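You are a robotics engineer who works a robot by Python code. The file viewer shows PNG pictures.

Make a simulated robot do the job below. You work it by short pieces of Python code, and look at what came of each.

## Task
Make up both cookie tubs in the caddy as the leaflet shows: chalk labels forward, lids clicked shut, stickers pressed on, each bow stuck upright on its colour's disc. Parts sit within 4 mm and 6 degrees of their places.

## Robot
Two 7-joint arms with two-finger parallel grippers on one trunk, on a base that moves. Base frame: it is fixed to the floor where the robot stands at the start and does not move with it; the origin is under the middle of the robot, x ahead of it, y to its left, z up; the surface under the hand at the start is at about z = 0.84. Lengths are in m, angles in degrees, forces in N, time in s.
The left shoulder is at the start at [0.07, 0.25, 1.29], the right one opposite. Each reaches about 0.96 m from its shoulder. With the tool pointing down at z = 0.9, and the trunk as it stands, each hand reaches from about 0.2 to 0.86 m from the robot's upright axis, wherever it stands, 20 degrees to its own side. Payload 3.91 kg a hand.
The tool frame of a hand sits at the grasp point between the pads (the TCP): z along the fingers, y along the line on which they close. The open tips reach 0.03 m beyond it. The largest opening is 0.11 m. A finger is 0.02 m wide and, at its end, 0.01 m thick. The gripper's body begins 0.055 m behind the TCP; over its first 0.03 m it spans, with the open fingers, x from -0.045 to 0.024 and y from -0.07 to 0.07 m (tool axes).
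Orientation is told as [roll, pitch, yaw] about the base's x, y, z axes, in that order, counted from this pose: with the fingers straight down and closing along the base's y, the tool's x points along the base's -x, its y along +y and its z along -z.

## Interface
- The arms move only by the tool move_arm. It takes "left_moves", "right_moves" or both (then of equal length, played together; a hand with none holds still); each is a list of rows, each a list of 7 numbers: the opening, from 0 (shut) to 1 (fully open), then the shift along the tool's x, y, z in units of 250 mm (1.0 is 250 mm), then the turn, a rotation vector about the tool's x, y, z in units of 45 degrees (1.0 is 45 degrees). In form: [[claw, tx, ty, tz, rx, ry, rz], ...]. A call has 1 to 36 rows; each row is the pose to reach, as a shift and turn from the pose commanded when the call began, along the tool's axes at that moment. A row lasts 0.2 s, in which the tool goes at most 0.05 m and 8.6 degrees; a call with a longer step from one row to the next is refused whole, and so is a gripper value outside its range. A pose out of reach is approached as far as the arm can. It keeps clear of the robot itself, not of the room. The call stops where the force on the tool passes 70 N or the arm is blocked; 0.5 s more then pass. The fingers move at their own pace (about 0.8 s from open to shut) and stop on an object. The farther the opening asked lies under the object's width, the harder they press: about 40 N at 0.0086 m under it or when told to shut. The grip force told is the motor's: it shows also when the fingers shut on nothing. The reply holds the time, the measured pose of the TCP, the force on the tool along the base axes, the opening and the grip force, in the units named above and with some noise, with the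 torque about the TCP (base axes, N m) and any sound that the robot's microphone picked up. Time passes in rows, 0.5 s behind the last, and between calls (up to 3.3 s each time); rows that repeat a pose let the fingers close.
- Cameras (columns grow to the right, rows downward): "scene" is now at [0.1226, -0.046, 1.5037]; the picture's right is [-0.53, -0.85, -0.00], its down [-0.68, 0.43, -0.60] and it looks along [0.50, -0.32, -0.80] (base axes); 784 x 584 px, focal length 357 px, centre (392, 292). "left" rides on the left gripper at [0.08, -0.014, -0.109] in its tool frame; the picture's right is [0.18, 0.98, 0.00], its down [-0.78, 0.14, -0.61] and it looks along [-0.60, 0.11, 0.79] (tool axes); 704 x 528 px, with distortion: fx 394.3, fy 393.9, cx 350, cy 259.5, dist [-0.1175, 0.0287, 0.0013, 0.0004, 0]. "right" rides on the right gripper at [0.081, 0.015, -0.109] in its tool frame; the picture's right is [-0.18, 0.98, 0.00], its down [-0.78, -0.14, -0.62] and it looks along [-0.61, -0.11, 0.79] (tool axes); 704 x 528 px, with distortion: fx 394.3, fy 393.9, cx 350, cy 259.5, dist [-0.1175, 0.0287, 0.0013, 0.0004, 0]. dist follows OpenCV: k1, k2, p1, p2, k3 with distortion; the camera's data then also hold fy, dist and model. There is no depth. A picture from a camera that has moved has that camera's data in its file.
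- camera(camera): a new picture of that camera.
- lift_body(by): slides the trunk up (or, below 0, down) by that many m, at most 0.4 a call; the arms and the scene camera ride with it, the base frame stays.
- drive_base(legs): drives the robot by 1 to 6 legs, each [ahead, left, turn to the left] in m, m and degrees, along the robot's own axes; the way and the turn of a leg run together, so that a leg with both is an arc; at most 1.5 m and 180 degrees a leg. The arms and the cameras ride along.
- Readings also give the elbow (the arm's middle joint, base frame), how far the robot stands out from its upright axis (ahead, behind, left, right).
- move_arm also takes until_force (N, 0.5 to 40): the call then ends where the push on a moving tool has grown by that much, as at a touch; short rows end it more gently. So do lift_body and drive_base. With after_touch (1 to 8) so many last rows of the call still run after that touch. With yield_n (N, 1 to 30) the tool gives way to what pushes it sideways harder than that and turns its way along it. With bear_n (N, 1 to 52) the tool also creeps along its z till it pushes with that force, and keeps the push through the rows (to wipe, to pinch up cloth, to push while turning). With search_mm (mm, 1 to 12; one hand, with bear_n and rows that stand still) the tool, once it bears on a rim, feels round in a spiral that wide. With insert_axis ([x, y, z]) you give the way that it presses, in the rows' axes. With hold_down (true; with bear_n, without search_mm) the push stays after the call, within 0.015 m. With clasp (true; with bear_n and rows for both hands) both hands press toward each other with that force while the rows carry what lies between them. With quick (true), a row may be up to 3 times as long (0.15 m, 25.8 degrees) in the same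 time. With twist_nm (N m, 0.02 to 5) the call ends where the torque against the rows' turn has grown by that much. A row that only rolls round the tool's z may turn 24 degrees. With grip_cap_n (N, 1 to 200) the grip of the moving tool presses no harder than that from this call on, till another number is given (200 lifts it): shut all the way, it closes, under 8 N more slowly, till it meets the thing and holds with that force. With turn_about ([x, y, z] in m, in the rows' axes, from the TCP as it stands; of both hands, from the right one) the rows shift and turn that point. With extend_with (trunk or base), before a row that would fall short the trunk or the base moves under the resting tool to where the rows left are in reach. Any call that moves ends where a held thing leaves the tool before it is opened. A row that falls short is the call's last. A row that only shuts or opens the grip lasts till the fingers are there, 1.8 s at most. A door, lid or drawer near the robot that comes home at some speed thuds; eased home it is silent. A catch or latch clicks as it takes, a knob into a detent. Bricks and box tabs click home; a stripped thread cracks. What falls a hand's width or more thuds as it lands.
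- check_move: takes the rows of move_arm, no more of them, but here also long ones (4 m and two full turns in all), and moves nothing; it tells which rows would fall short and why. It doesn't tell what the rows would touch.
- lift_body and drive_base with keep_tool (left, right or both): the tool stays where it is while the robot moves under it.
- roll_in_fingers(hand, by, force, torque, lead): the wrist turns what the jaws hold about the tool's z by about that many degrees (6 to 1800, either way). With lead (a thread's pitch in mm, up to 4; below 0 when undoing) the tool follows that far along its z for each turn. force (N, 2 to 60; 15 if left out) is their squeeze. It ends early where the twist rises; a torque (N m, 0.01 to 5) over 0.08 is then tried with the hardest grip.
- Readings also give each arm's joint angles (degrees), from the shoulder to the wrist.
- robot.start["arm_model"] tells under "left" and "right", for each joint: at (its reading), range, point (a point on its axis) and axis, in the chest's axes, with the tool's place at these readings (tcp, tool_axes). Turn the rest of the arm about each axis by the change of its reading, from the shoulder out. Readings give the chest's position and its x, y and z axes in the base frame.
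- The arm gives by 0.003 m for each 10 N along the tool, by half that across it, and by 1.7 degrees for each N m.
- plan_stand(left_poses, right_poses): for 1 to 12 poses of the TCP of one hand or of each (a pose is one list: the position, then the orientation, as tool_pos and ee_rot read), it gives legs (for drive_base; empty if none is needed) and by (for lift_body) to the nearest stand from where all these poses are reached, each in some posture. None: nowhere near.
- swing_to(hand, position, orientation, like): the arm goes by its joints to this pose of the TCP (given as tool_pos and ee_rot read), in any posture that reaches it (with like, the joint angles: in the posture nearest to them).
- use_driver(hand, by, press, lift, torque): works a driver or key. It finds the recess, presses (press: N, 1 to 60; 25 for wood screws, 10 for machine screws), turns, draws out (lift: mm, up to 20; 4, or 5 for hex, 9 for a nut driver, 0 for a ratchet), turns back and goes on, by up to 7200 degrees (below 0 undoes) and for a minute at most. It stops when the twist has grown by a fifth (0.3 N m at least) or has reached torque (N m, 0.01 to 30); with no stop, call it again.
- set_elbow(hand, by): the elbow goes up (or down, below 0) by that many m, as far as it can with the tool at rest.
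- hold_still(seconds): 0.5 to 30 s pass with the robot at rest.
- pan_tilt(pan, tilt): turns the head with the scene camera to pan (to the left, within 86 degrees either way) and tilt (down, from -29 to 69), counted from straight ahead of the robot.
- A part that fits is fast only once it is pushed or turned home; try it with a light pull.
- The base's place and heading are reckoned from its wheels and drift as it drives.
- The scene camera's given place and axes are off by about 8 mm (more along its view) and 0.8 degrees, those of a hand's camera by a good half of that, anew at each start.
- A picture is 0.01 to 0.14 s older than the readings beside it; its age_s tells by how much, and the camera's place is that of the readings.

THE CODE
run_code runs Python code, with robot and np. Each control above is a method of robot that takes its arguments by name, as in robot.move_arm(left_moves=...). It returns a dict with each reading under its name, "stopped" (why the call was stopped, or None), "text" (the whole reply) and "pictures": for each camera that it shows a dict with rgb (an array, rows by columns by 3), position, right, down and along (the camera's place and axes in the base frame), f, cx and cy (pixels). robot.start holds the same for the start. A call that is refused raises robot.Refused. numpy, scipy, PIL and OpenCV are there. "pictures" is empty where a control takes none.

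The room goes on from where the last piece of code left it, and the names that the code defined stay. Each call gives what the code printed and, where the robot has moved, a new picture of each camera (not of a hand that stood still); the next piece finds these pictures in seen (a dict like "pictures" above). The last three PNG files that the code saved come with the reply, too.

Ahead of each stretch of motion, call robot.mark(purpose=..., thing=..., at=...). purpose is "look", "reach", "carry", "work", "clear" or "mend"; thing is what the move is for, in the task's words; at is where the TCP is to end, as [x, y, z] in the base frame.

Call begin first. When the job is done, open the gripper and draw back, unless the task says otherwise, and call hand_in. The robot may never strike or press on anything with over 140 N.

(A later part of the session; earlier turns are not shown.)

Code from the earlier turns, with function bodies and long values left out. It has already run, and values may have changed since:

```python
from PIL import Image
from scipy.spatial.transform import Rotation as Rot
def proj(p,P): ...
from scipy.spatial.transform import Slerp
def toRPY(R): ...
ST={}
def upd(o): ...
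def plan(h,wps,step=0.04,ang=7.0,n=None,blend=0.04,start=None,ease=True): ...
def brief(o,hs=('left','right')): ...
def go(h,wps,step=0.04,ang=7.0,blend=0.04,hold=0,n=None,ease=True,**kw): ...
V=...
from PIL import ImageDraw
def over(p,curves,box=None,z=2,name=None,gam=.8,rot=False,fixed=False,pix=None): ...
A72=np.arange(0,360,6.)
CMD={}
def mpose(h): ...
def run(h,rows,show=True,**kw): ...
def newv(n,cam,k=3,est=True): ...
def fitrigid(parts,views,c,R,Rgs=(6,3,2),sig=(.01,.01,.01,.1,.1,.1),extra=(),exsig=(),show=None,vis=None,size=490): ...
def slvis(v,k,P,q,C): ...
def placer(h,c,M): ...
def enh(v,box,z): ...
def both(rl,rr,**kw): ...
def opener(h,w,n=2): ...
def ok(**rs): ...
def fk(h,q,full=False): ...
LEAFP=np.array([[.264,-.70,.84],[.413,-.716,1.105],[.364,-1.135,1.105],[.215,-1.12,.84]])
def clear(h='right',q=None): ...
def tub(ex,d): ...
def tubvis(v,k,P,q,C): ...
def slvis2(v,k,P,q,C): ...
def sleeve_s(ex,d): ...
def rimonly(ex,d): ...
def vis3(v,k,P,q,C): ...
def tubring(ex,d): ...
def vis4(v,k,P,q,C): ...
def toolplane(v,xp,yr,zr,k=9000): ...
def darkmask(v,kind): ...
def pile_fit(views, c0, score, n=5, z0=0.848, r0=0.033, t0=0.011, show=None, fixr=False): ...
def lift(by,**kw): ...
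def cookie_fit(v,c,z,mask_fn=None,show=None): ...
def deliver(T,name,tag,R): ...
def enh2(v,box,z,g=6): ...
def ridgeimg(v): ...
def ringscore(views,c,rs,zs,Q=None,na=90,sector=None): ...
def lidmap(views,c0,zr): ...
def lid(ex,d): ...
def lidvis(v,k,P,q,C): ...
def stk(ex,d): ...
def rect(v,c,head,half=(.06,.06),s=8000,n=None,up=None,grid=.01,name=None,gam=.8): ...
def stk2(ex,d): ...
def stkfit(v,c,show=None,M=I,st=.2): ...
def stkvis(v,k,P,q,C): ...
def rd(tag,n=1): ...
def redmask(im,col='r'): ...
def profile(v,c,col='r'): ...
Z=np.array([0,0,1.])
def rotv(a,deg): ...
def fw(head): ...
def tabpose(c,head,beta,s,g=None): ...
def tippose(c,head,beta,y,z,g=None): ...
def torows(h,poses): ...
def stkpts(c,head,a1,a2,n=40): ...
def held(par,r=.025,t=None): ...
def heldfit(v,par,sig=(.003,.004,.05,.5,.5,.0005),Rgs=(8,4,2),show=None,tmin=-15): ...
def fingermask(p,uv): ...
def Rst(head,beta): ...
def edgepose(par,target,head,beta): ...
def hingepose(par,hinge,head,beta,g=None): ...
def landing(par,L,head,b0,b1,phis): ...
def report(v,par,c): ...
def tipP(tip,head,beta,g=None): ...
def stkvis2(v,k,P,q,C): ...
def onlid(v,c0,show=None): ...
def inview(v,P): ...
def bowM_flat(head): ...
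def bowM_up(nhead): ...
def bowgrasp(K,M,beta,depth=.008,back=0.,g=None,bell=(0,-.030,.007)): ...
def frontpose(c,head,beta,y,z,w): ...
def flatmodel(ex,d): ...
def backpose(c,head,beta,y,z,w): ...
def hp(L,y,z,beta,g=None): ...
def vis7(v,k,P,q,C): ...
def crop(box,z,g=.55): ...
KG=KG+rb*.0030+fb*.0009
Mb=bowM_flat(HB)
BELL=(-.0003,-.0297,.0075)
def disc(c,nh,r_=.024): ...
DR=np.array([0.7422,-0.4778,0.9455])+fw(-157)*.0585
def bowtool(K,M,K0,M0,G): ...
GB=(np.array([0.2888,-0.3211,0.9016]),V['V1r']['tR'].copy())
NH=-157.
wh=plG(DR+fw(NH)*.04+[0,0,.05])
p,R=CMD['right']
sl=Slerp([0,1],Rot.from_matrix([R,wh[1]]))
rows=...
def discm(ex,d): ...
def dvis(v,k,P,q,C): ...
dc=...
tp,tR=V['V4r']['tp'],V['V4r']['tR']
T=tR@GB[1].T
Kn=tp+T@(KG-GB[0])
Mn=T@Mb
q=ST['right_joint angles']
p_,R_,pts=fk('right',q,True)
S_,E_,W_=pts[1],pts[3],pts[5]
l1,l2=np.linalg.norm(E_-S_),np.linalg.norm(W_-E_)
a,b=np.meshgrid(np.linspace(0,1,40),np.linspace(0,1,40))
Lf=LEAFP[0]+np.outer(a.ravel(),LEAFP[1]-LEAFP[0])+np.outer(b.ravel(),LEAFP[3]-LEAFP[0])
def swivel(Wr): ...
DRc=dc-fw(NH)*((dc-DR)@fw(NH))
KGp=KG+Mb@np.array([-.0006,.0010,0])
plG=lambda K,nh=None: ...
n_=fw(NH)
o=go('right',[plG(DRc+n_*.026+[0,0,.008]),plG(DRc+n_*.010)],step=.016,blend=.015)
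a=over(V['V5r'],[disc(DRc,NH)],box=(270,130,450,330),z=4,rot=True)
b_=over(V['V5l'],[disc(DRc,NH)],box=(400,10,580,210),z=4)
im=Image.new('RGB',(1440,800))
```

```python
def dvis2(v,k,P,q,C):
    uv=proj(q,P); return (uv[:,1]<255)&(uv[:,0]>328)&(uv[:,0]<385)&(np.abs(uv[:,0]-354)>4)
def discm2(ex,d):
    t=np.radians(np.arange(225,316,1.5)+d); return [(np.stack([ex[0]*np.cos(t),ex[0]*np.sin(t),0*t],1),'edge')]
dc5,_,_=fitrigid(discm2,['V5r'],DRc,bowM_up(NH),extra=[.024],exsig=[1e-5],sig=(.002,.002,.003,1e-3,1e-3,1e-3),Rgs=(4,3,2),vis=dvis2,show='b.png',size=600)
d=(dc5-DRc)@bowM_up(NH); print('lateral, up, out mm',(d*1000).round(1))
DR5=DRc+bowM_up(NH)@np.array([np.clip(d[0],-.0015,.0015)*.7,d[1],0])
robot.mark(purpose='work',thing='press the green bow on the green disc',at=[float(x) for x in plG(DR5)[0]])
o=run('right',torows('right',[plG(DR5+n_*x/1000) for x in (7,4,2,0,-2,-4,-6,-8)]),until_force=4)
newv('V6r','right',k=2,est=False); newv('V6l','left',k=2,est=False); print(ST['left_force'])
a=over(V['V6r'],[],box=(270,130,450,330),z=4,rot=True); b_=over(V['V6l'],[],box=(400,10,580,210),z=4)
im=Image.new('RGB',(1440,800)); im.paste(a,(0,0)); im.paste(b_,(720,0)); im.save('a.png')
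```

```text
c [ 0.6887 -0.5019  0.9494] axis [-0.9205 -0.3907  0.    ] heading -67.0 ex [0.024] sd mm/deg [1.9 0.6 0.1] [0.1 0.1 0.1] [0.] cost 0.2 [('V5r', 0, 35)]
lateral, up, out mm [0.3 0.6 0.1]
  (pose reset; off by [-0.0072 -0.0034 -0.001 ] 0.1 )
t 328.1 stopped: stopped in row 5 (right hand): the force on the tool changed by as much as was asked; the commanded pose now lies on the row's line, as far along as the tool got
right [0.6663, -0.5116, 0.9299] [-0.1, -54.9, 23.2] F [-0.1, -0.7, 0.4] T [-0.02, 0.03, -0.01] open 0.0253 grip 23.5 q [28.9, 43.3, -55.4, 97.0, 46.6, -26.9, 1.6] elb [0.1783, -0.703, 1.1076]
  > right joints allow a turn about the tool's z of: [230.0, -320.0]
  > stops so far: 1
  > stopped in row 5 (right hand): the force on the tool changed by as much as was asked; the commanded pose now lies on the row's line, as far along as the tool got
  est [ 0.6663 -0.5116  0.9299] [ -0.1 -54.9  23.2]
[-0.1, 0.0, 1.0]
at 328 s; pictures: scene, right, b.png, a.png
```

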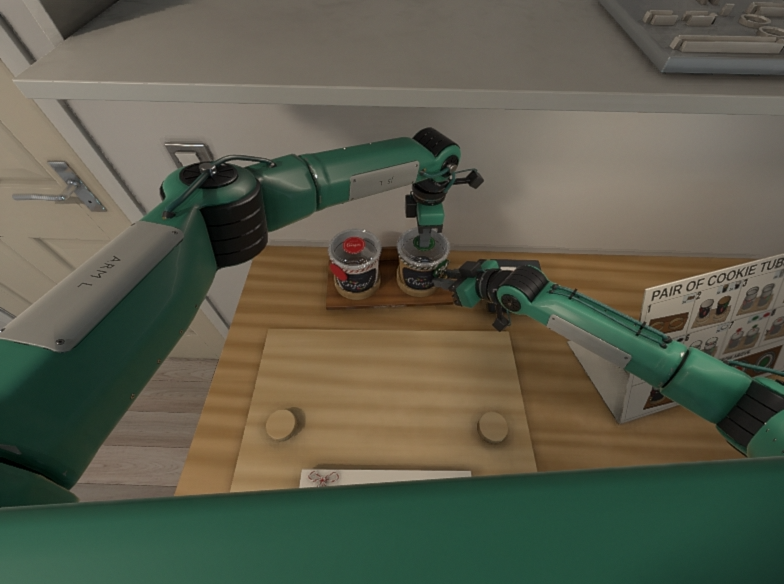

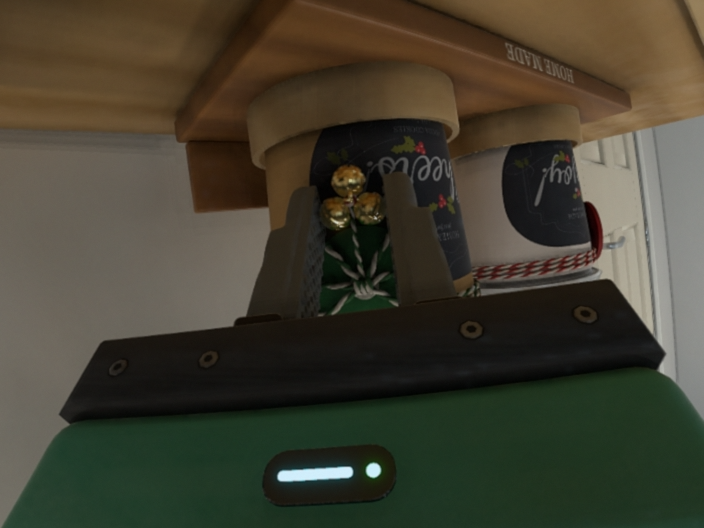

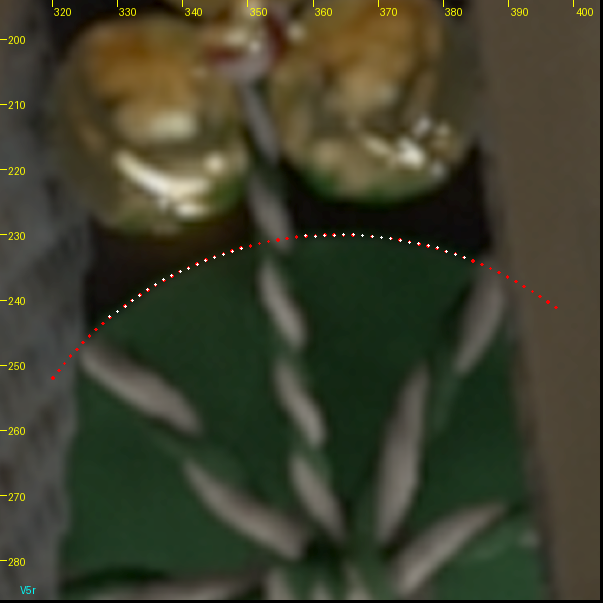

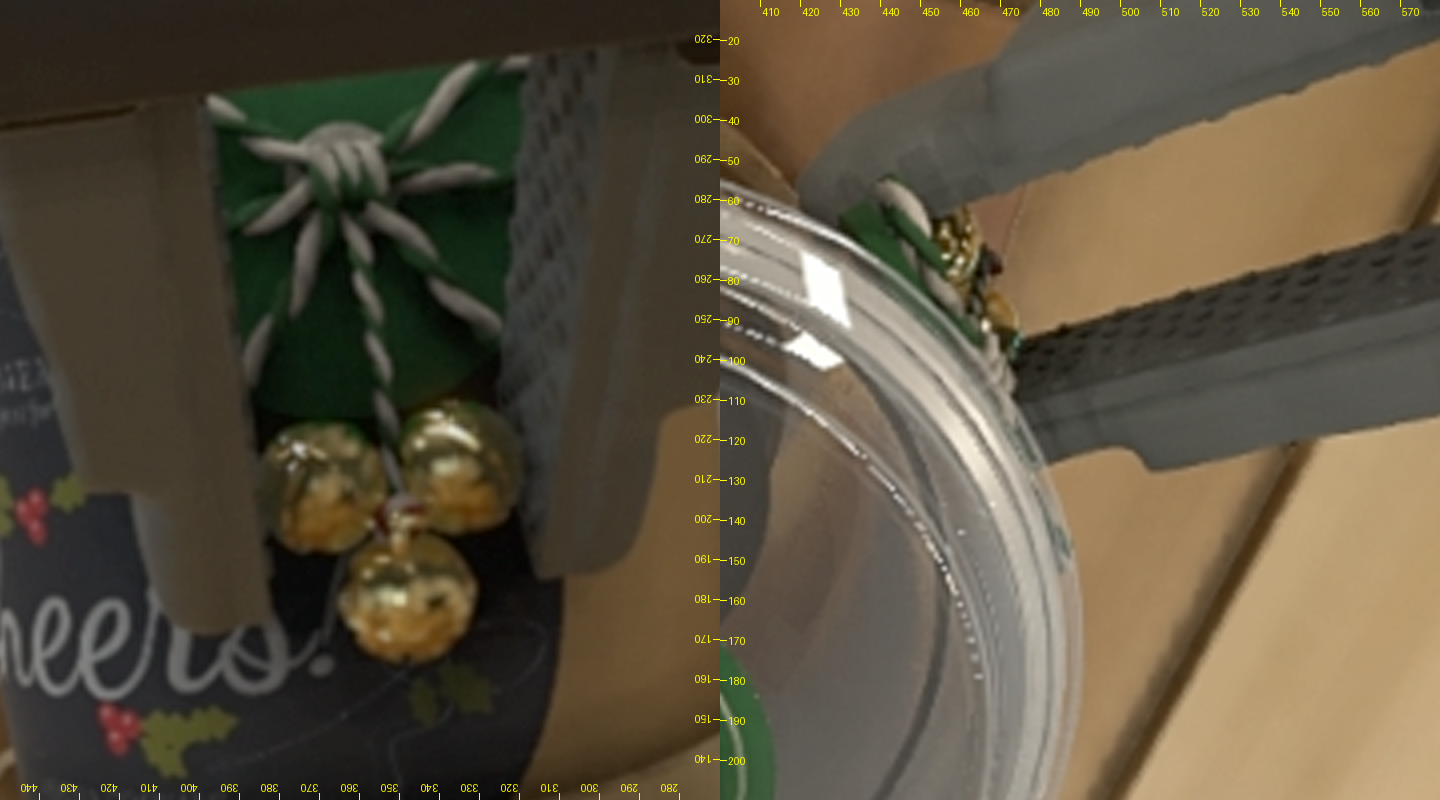

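```python
pL,RL_=mpose('left'); CMD['left']=(pL,CMD['left'][1]); pR,RR_=CMD['right']
rl=torows('left',[(pL+[0,0,-z/1000],CMD['left'][1],None) for z in (3,5.5,5.5,5.5,5.5,5.5,5.5,5.5)])
rr=torows('right',[(pR-n_*x/1000,RR_,None) for x in (0,0,1.5,3,3.5,3.5,3.5,3.5)])
o=both(rl,rr); CMD['left']=(pL+[0,0,-.0055],CMD['left'][1]); CMD['right']=(pR-n_*.0035,RR_)
newv('V7r','right',k=2,est=False); newv('V7l','left',k=2,est=False)
o=run('right',torows('right',[(pR-n_*x/1000+[0,0,-z/1000],RR_,None) for x,z in ((1.5,0),(0,0),(0,1),(0,1.8),(0,1.8),(0,1.8))])); print(ST['left_force'])
newv('V8r','right',k=2,est=False); newv('V8l','left',k=2,est=False)
ims=[over(V['V7r'],[],box=(290,150,430,320),z=3.5,rot=True),over(V['V8r'],[],box=(290,150,430,320),z=3.5,rot=True),over(V['V7l'],[],box=(400,30,540,200),z=3.5),over(V['V8l'],[],box=(400,30,540,200),z=3.5)]
im=Image.new('RGB',(980,1190)); [im.paste(a,(490*(i%2),595*(i//2))) for i,a in enumerate(ims)]; im.save('a.png')
```

```text
(pose reset; off by [0.0001 0.     0.0053] 0.2 )
t 329.8 stopped: None
left [0.7392, -0.478, 1.0197] [-0.1, -0.2, 70.5] F [2.0, 1.0, 11.3] T [-0.01, -0.02, 0.02] open 0.009 grip 1.0 q [78.9, -7.9, -97.5, 46.4, -94.1, 78.0, -34.6] elb [0.6236, -0.1306, 1.2911]
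right [0.6667, -0.5112, 0.9302] [-0.2, -54.9, 23.3] F [-5.3, -2.4, 2.7] T [0.02, 0.03, -0.02] open 0.0253 grip 23.5 q [29.2, 43.0, -55.5, 96.6, 46.9, -27.0, 1.4] elb [0.1779, -0.7008, 1.1083]
  > left joints allow a turn about the tool's z of: [130.0, -210.0]
  > right joints allow a turn about the tool's z of: [230.0, -320.0]
  > stops so far: 1
  est left [ 0.7392 -0.478   1.0197] [-0.1 -0.2 70.5]
  est right [ 0.6695 -0.5102  0.9299] [ -0.1 -54.9  23.2]
t 331.1 stopped: None
right [0.6658, -0.5115, 0.9295] [-0.2, -54.8, 23.2] F [0.7, 0.0, 0.3] T [0.02, -0.01, 0.0] open 0.0253 grip 23.8 q [29.0, 43.1, -55.6, 96.4, 47.0, -26.5, 1.2] elb [0.1786, -0.7017, 1.1105]
  > right joints allow a turn about the tool's z of: [230.0, -320.0]
  > stops so far: 1
  est [ 0.6661 -0.5115  0.9288] [ -0.2 -54.8  23.2]
[0.7, 0.1, 11.4]
at 331 s; pictures: scene, a.png
```

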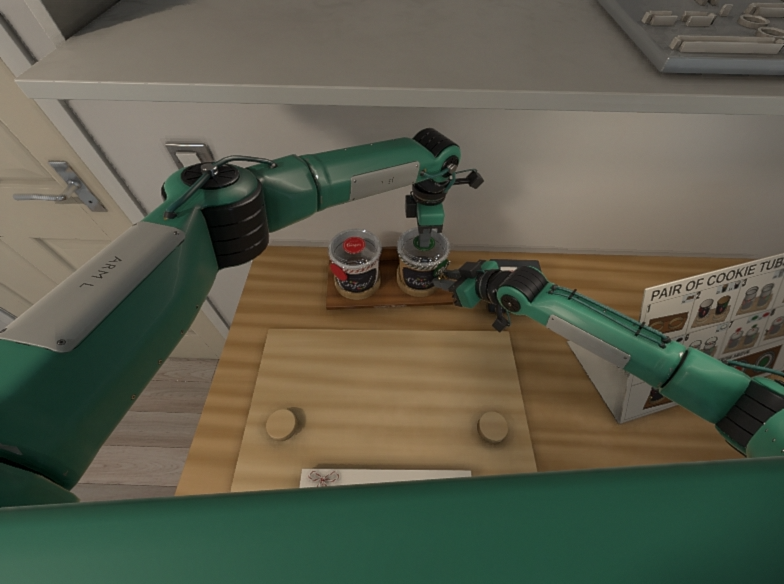

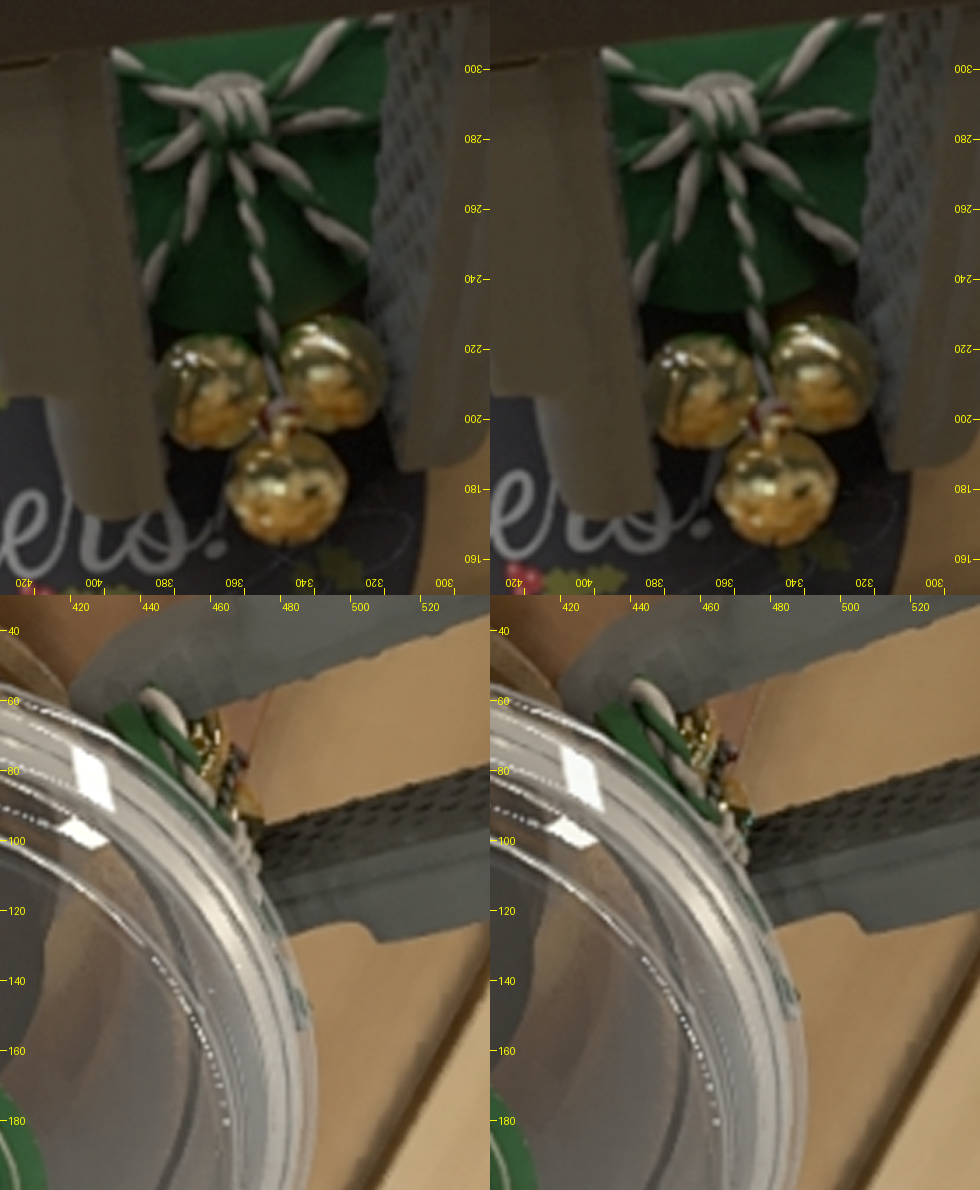

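```python
def dfit(v,c):
    dc,_,_=fitrigid(discm2,[v],c,bowM_up(NH),extra=[.024],exsig=[1e-5],sig=(.002,.002,.004,1e-3,1e-3,1e-3),Rgs=(6,3,2),vis=dvis2); return dc
def padpos(v):
    T=V[v]['tR']@GB[1].T; return V[v]['tp']+T@(KGp-GB[0])
for v in ('V6r','V7r','V8r'):
    dc_=dfit(v,DR5); print(v,'pad - disc (lat,up,out) mm',((padpos(v)-dc_)@bowM_up(NH)*1000).round(1))
plT=lambda K,th: bowtool(K,bowM_up(NH)@Rot.from_rotvec([np.radians(th),0,0]).as_matrix(),KGp,Mb,GB)
K8=padpos('V8r'); d8=(K8-dc_)@bowM_up(NH)
K9=K8-bowM_up(NH)@np.array([d8[0]*.7,d8[1],0])
ps=[plT(K9+n_*x/1000,th) for x,th in ((2,-1.5),(2,-3.5),(0,-3.5),(-1.5,-3.5),(-3,-3.5),(-4,-3.5),(-4,-3.5),(-4,-3.5),(-4,-3.5))]
robot.mark(purpose='work',thing='press the green bow on the green disc',at=[float(x) for x in ps[2][0]])
o=run('right',torows('right',ps)); CMD['right']=ps[-1][:2]; print(ST['left_force'])
def where(h='right',nh=None):
    F=np.array(ST[h+'_force']); T=np.array(ST[h+'_torque']); M=bowM_up(NH if nh is None else nh); Fb,Tb=F@M,T@M
    print('F (lat,up,out)',Fb.round(1),'T lat',Tb[0].round(3),' if at pad',round(.0195*Fb[2]+.0225*Fb[1],3),' if at tips',round(-.009*Fb[2]+.030*Fb[1],3))
where()
newv('V9r','right',k=2,est=False); newv('V9l','left',k=2,est=False)
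ims=[over(V['V9r'],[],box=(290,150,430,320),z=4.5,rot=True),over(V['V9l'],[],box=(400,30,540,200),z=4.5)]
im=Image.new('RGB',(1260,765)); [im.paste(a,(630*i,0)) for i,a in enumerate(ims)]; im.save('a.png')
```

```text
c [ 0.6881 -0.5006  0.9486] axis [-0.9205 -0.3907  0.    ] heading -67.0 ex [0.024] sd mm/deg [1.9 0.6 0.1] [0.1 0.1 0.1] [0.] cost 8.5 [('V6r', 0, 27)]
V6r pad - disc (lat,up,out) mm [ 1.5 -0.2 -0.2]
c [ 0.6894 -0.5027  0.9485] axis [-0.9205 -0.3907 -0.    ] heading -67.0 ex [0.024] sd mm/deg [1.9 0.7 0.1] [0.1 0.1 0.1] [0.] cost 11.3 [('V7r', 0, 29)]
V7r pad - disc (lat,up,out) mm [-0.9 -0.1 -3.4]
c [ 0.6892 -0.5026  0.9479] axis [-0.9205 -0.3907 -0.    ] heading -67.0 ex [0.024] sd mm/deg [1.9 0.6 0.1] [0.1 0.1 0.1] [0.] cost 0.7 [('V8r', 0, 31)]
V8r pad - disc (lat,up,out) mm [-0.9 -0.6  0.2]
t 333.0 stopped: None
right [0.6677, -0.5126, 0.9303] [0.3, -51.5, 22.9] F [-2.5, -1.4, -0.8] T [0.02, 0.04, -0.04] open 0.0253 grip 23.9 q [30.5, 42.9, -56.0, 96.8, 47.1, -31.2, 2.3] elb [0.1862, -0.7045, 1.1083]
  > right joints allow a turn about the tool's z of: [230.0, -310.0]
  > stops so far: 1
  est [ 0.6686 -0.5115  0.9307] [  0.1 -51.5  23. ]
[1.1, 1.2, 10.8]
F (lat,up,out) [ 0.3 -0.8  2.8] T lat -0.029  if at pad 0.038  if at tips -0.05
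at 333 s; pictures: scene, right, a.png
```

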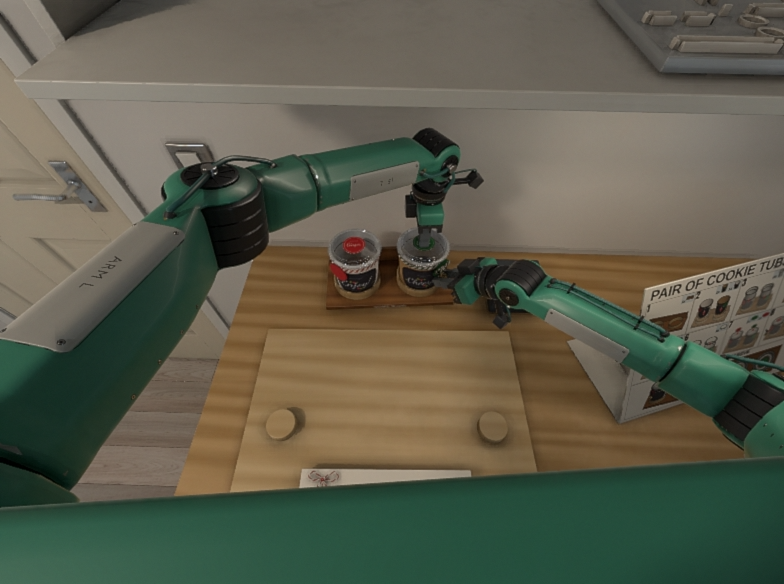

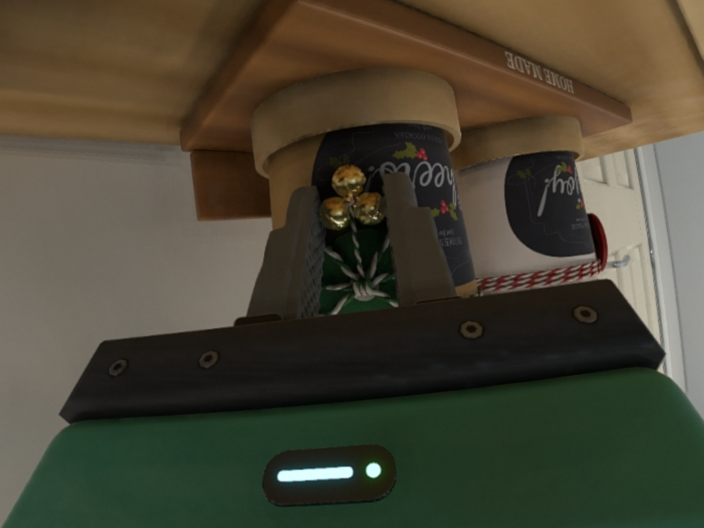

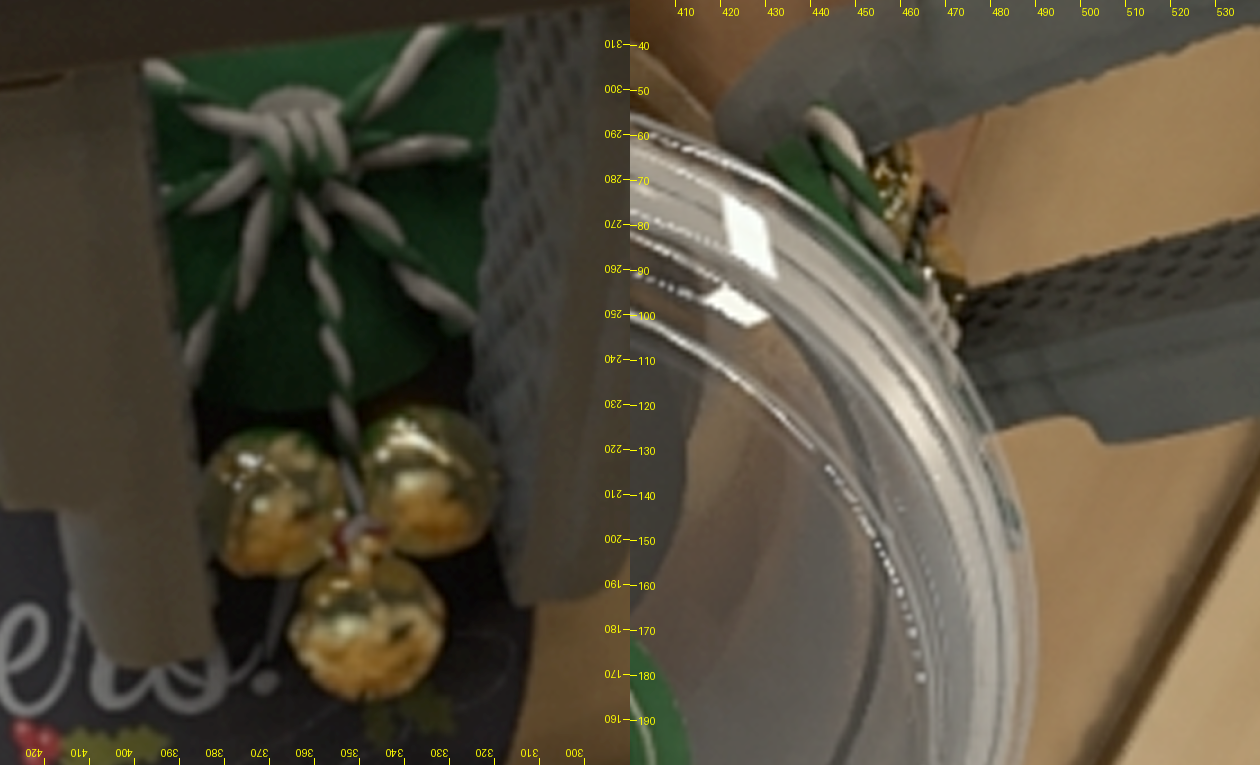

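```python
vs=['V2r','V4r','V5r','V7r','V9r']
ims=[]
for v in vs:
    a=over(V[v],[],box=(315,155,395,315),z=4,gam=.6,rot=False); d=ImageDraw.Draw(a)
    for y in (164,200,299): d.line([0,(y-155)*4,320,(y-155)*4],fill='red')
    ims.append(a)
im=Image.new('RGB',(1600,640)); [im.paste(a,(320*i,0)) for i,a in enumerate(ims)]; im.save('a.png')
ims=[over(V[v],[],box=(415,35,515,165),z=4,gam=.7) for v in ('V5l','V6l','V7l','V9l')]
im=Image.new('RGB',(1600,520)); [im.paste(a,(400*i,0)) for i,a in enumerate(ims)]; im.save('b.png')
ims=[over(V[v],[],box=bx,z=7,gam=.7) for v,bx in (('U1l',(475,0,575,100)),('U3l',(435,0,535,100)))]
im=Image.new('RGB',(1400,700)); [im.paste(a,(700*i,0)) for i,a in enumerate(ims)]; im.save('c.png')
```

```text
at 333 s; pictures: a.png, b.png, c.png
```

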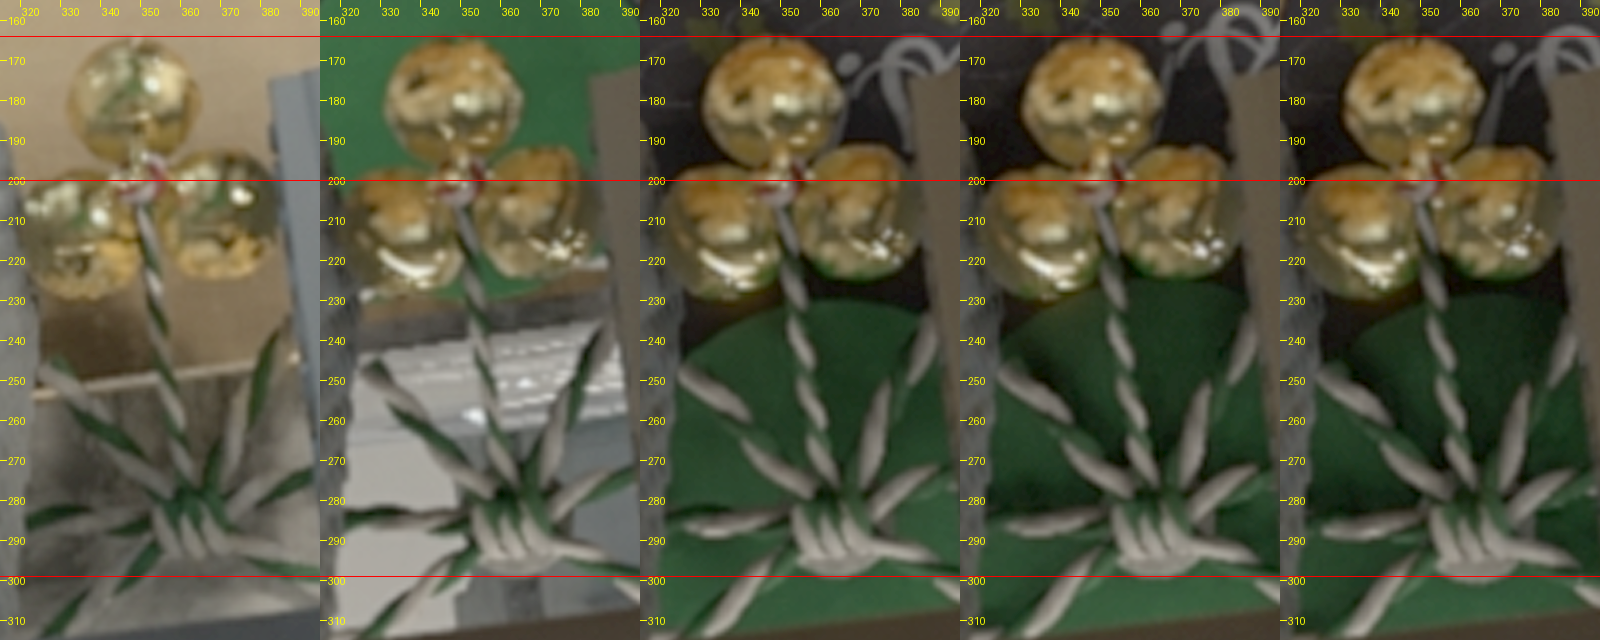

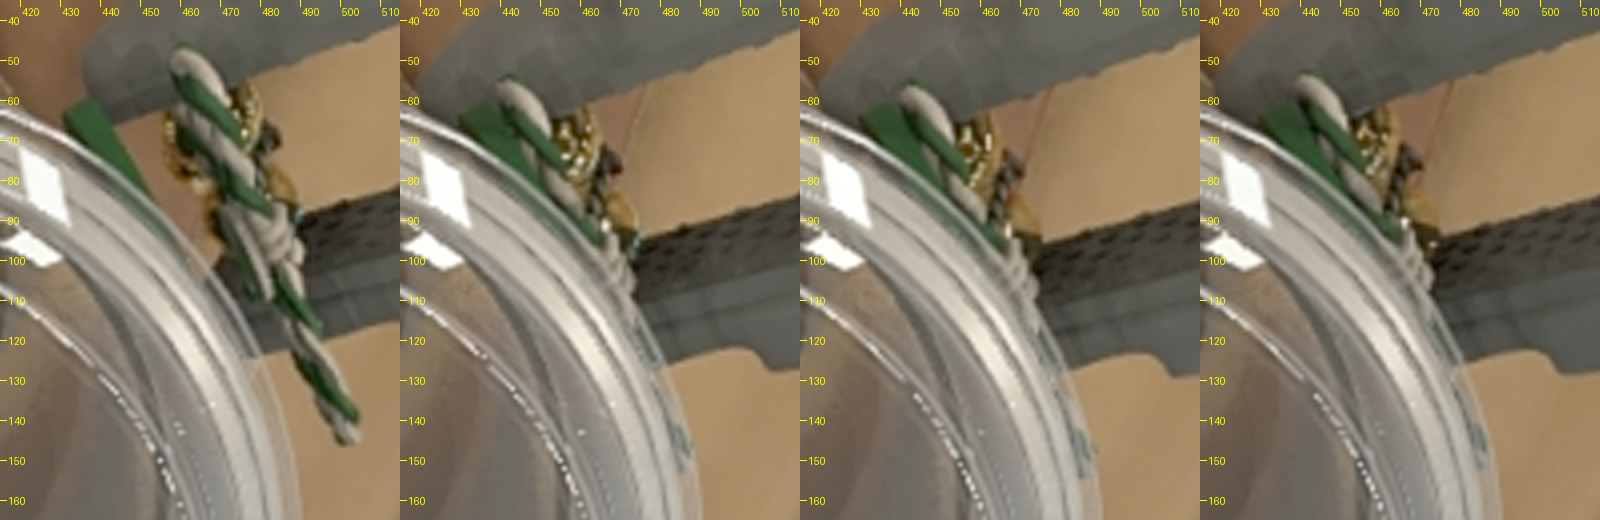

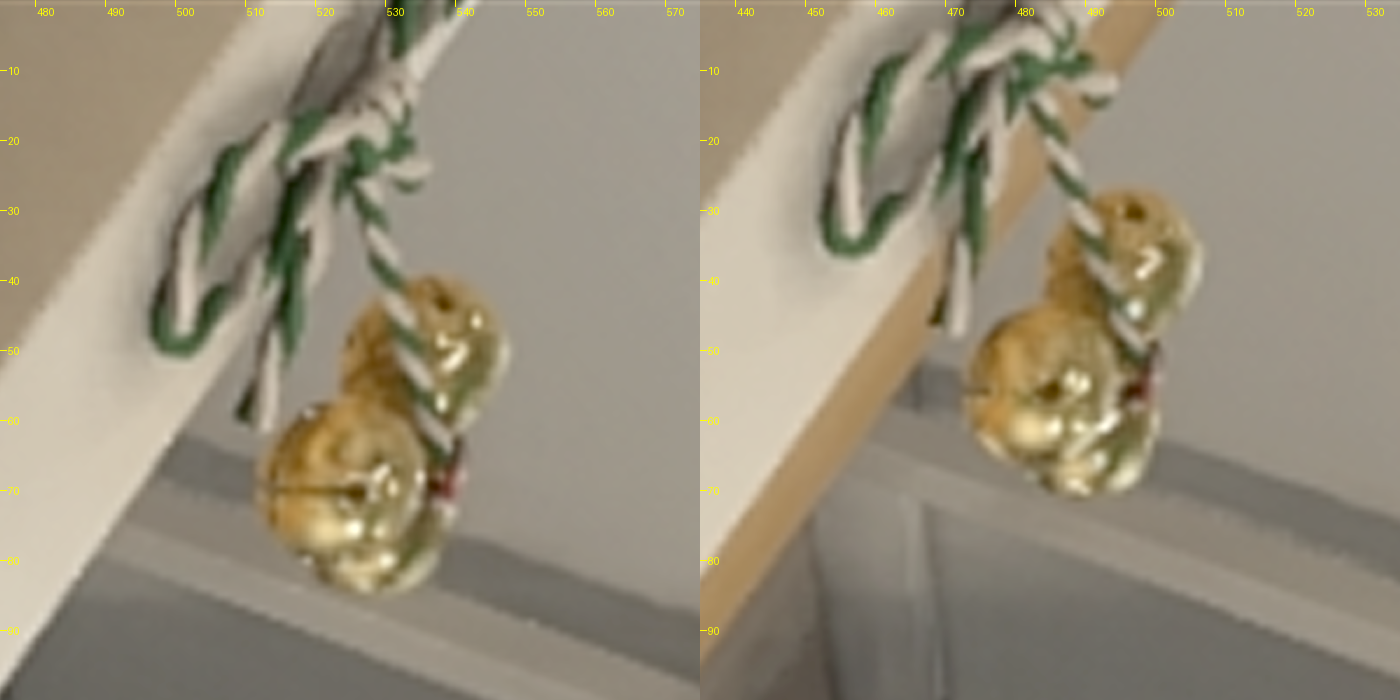

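```python
from PIL import Image
import inspect
for c in ['scene','left','right']:
    q=robot.camera(camera=c)
    p=q['pictures'][c]
    Image.fromarray(p['rgb']).save(f'now_{c}.png')
print(q['text'])
print(CMD)
```

```text
taken
{'left': (array([ 0.7391, -0.478 ,  1.0144]), array([[-0.3338, -0.9426,  0.0028],
       [-0.9426,  0.3338,  0.0027],
       [-0.0035, -0.0017, -1.    ]])), 'right': (array([ 0.669 , -0.5109,  0.9309]), array([[-0.5735, -0.3911,  0.7198],
       [-0.2438,  0.9204,  0.3057],
       [-0.7821, -0.0002, -0.6232]]))}
at 333 s; pictures: now_scene.png, now_left.png, now_right.png
```

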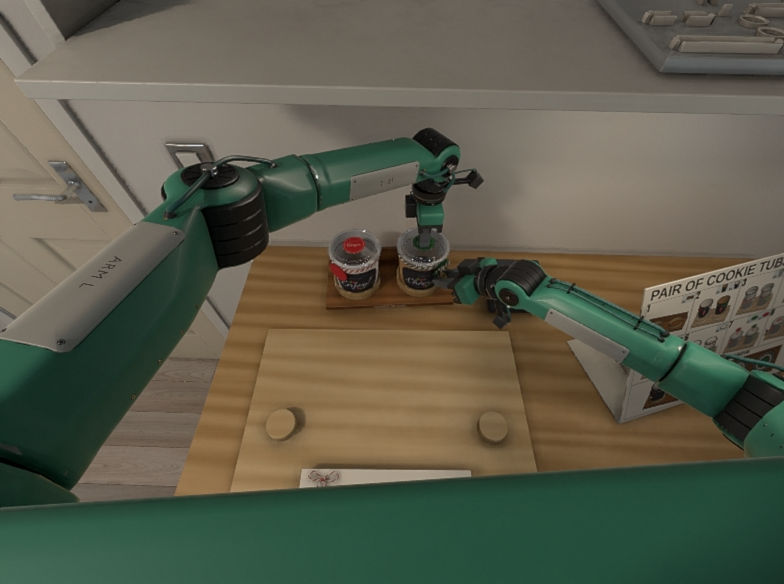

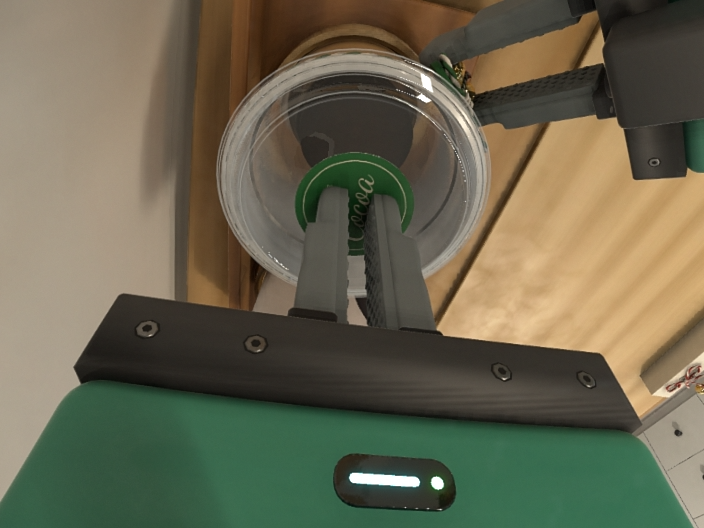

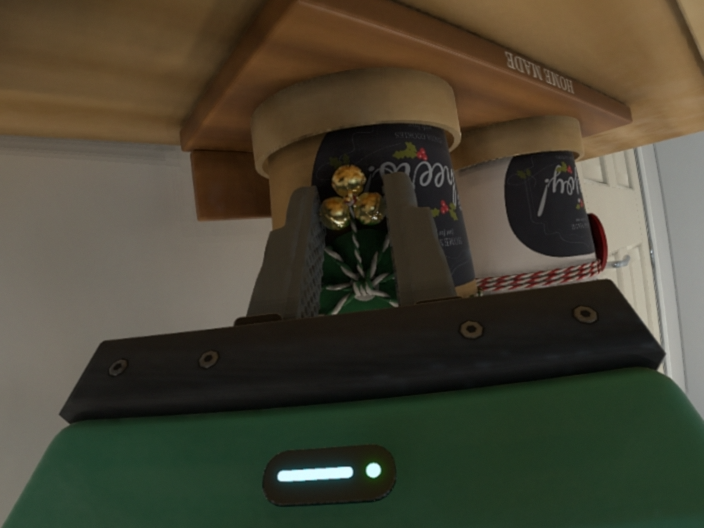

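```python
import cv2
a=np.array(Image.open('now_left.png')); b=np.array(Image.open('now_right.png'))
Image.fromarray(cv2.resize(a[10:160,390:560],None,fx=6,fy=6,interpolation=cv2.INTER_CUBIC)).save('z1.png')
Image.fromarray(cv2.resize(b[140:340,240:480],None,fx=4,fy=4,interpolation=cv2.INTER_CUBIC)).save('z2.png')
print(ST['right_force'],ST['right_torque'],ST['left_force'])
print('KGp',KGp,'GB',GB[0],toRPY(GB[1]),'Mb',Mb,'BELL',BELL)
print('bow in tool', GB[1].T@(KGp-GB[0]), GB[1].T@Mb)
print(DR5,NH,n_)
```

```text
[-2.5, -1.4, -0.8] [0.02, 0.04, -0.04] [1.1, 1.2, 10.8]
KGp [ 0.3058 -0.3285  0.877 ] GB [ 0.2888 -0.3211  0.9016] [  0.0249  35.05   -23.3751] Mb [[-0.3971  0.9178  0.    ]
 [-0.9178 -0.3971  0.    ]
 [ 0.      0.      1.    ]] BELL (-0.0003, -0.0297, 0.0075)
bow in tool [-0.0293 -0.      0.0095] [[ 0.0004 -0.8187  0.5743]
 [-1.     -0.0002  0.0004]
 [-0.0002 -0.5743 -0.8187]]
[ 0.6888 -0.5017  0.9494] -157.0 [-0.9205 -0.3907  0.    ]
at 333 s; pictures: z1.png, z2.png
```

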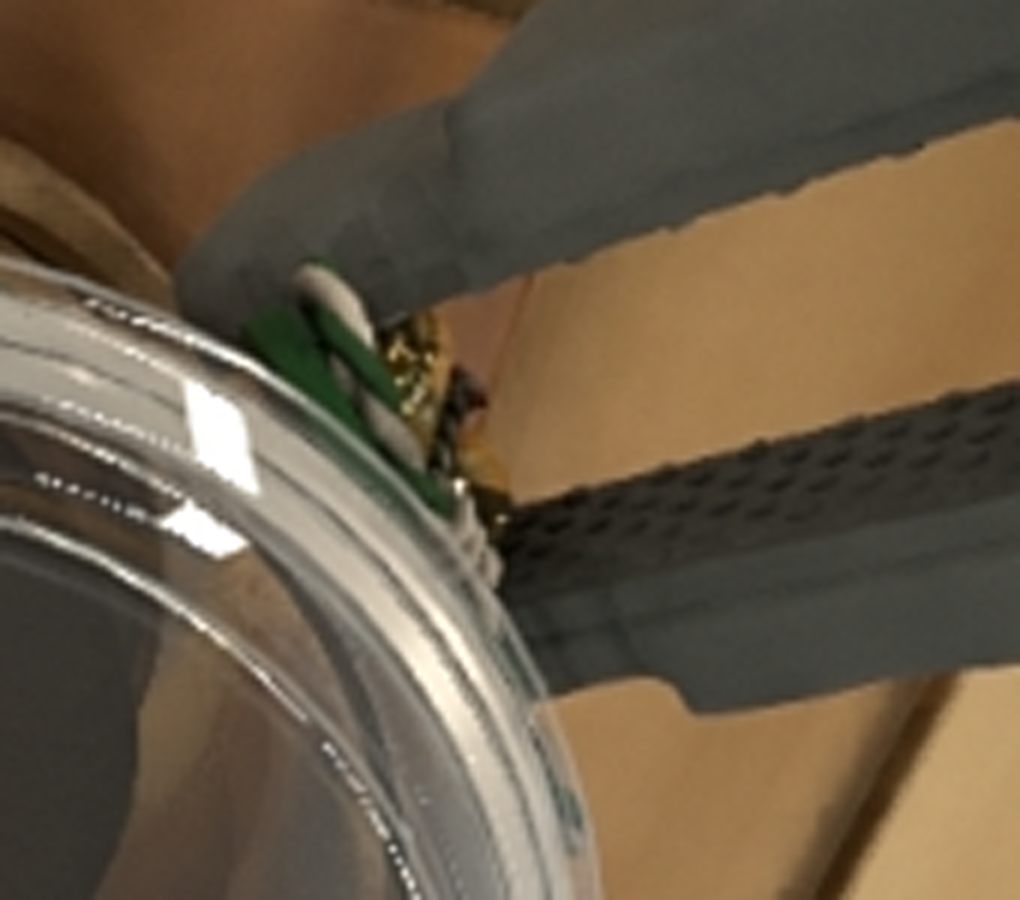

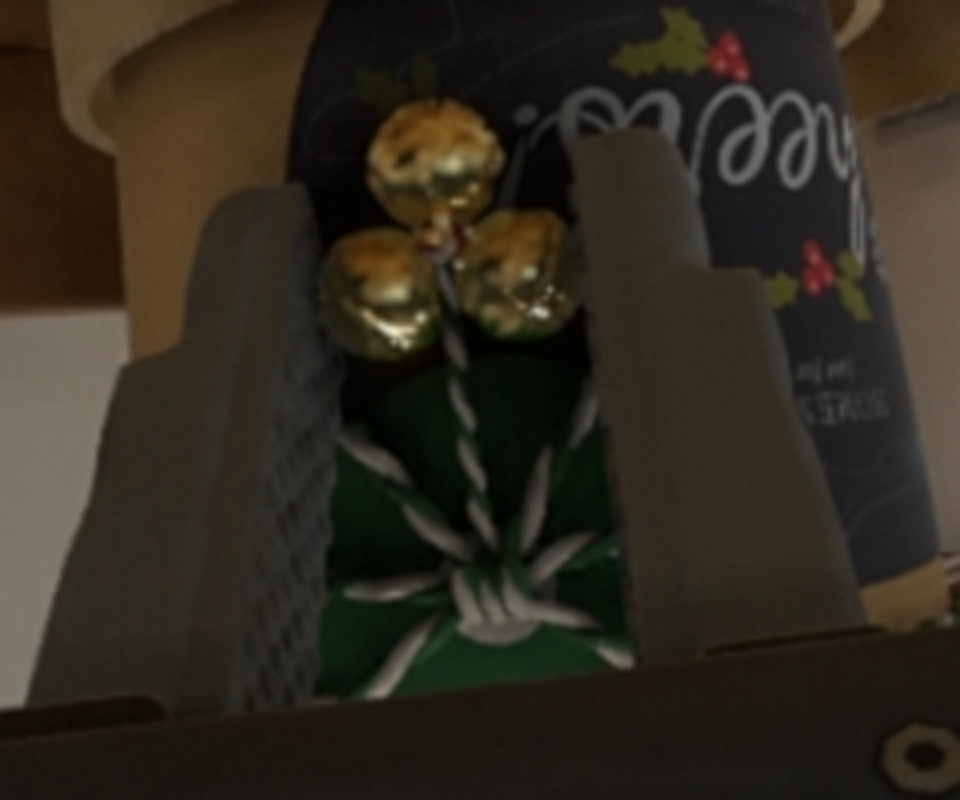

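```python
p,R=CMD['right']
robot.mark(purpose='work',thing='green bow',at=list(p+n_*.0022-Z*.001))
newv('g0','right',None,None) if False else None
o=run('right',torows('right',[(p+n_*.0012,R,None),(p+n_*.002-Z*.0005,R,None)]+[(p+n_*.0022-Z*.001,R,None)]*5))
where()
print(ST['left_force'])
```

```text
t 334.5 stopped: None
right [0.6667, -0.51, 0.9306] [0.1, -51.7, 23.1] F [-0.6, 0.4, 0.1] T [0.01, -0.03, 0.01] open 0.0253 grip 23.1 q [30.4, 42.9, -56.1, 96.8, 47.1, -30.9, 2.1] elb [0.1873, -0.7012, 1.1094]
  > right joints allow a turn about the tool's z of: [230.0, -310.0]
  > stops so far: 1
  est [ 0.6669 -0.5113  0.9301] [  0.  -51.5  23. ]
F (lat,up,out) [-0.6  0.1  0.4] T lat 0.032  if at pad 0.01  if at tips -0.001
[0.6, 0.4, 11.1]
at 335 s; pictures: scene
```

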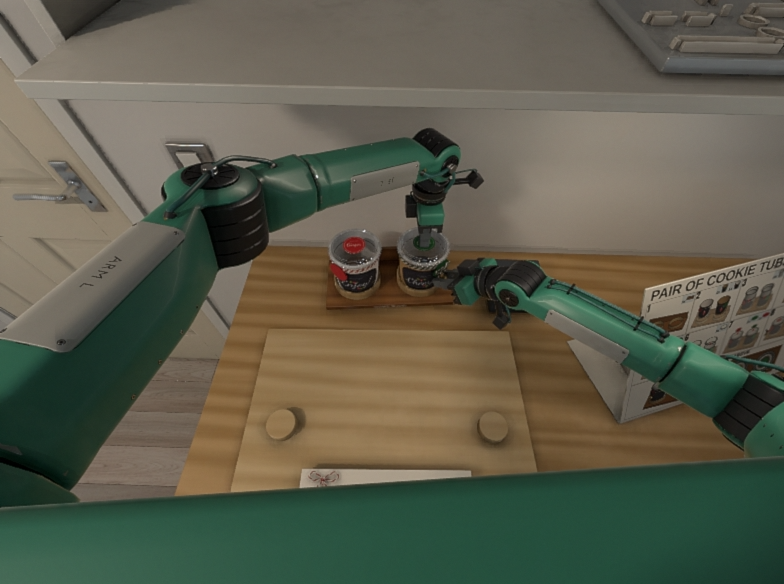

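```python
def snap(c): 
    return robot.camera(camera=c)['pictures'][c]['rgb']
a2=snap('left'); b2=snap('right')
def zz(im,y0,y1,x0,x1,s,g=1.): return np.clip(cv2.resize(im[y0:y1,x0:x1],None,fx=s,fy=s,interpolation=cv2.INTER_CUBIC).astype(float)*g,0,255).astype(np.uint8)
Image.fromarray(np.hstack([zz(a,30,130,410,510,7,1.3),zz(a2,30,130,410,510,7,1.3)])).save('z1.png')
Image.fromarray(np.hstack([zz(b,150,330,290,420,5,2),zz(b2,150,330,290,420,5,2)])).save('z2.png')
```

```text
at 335 s; pictures: z1.png, z2.png
```

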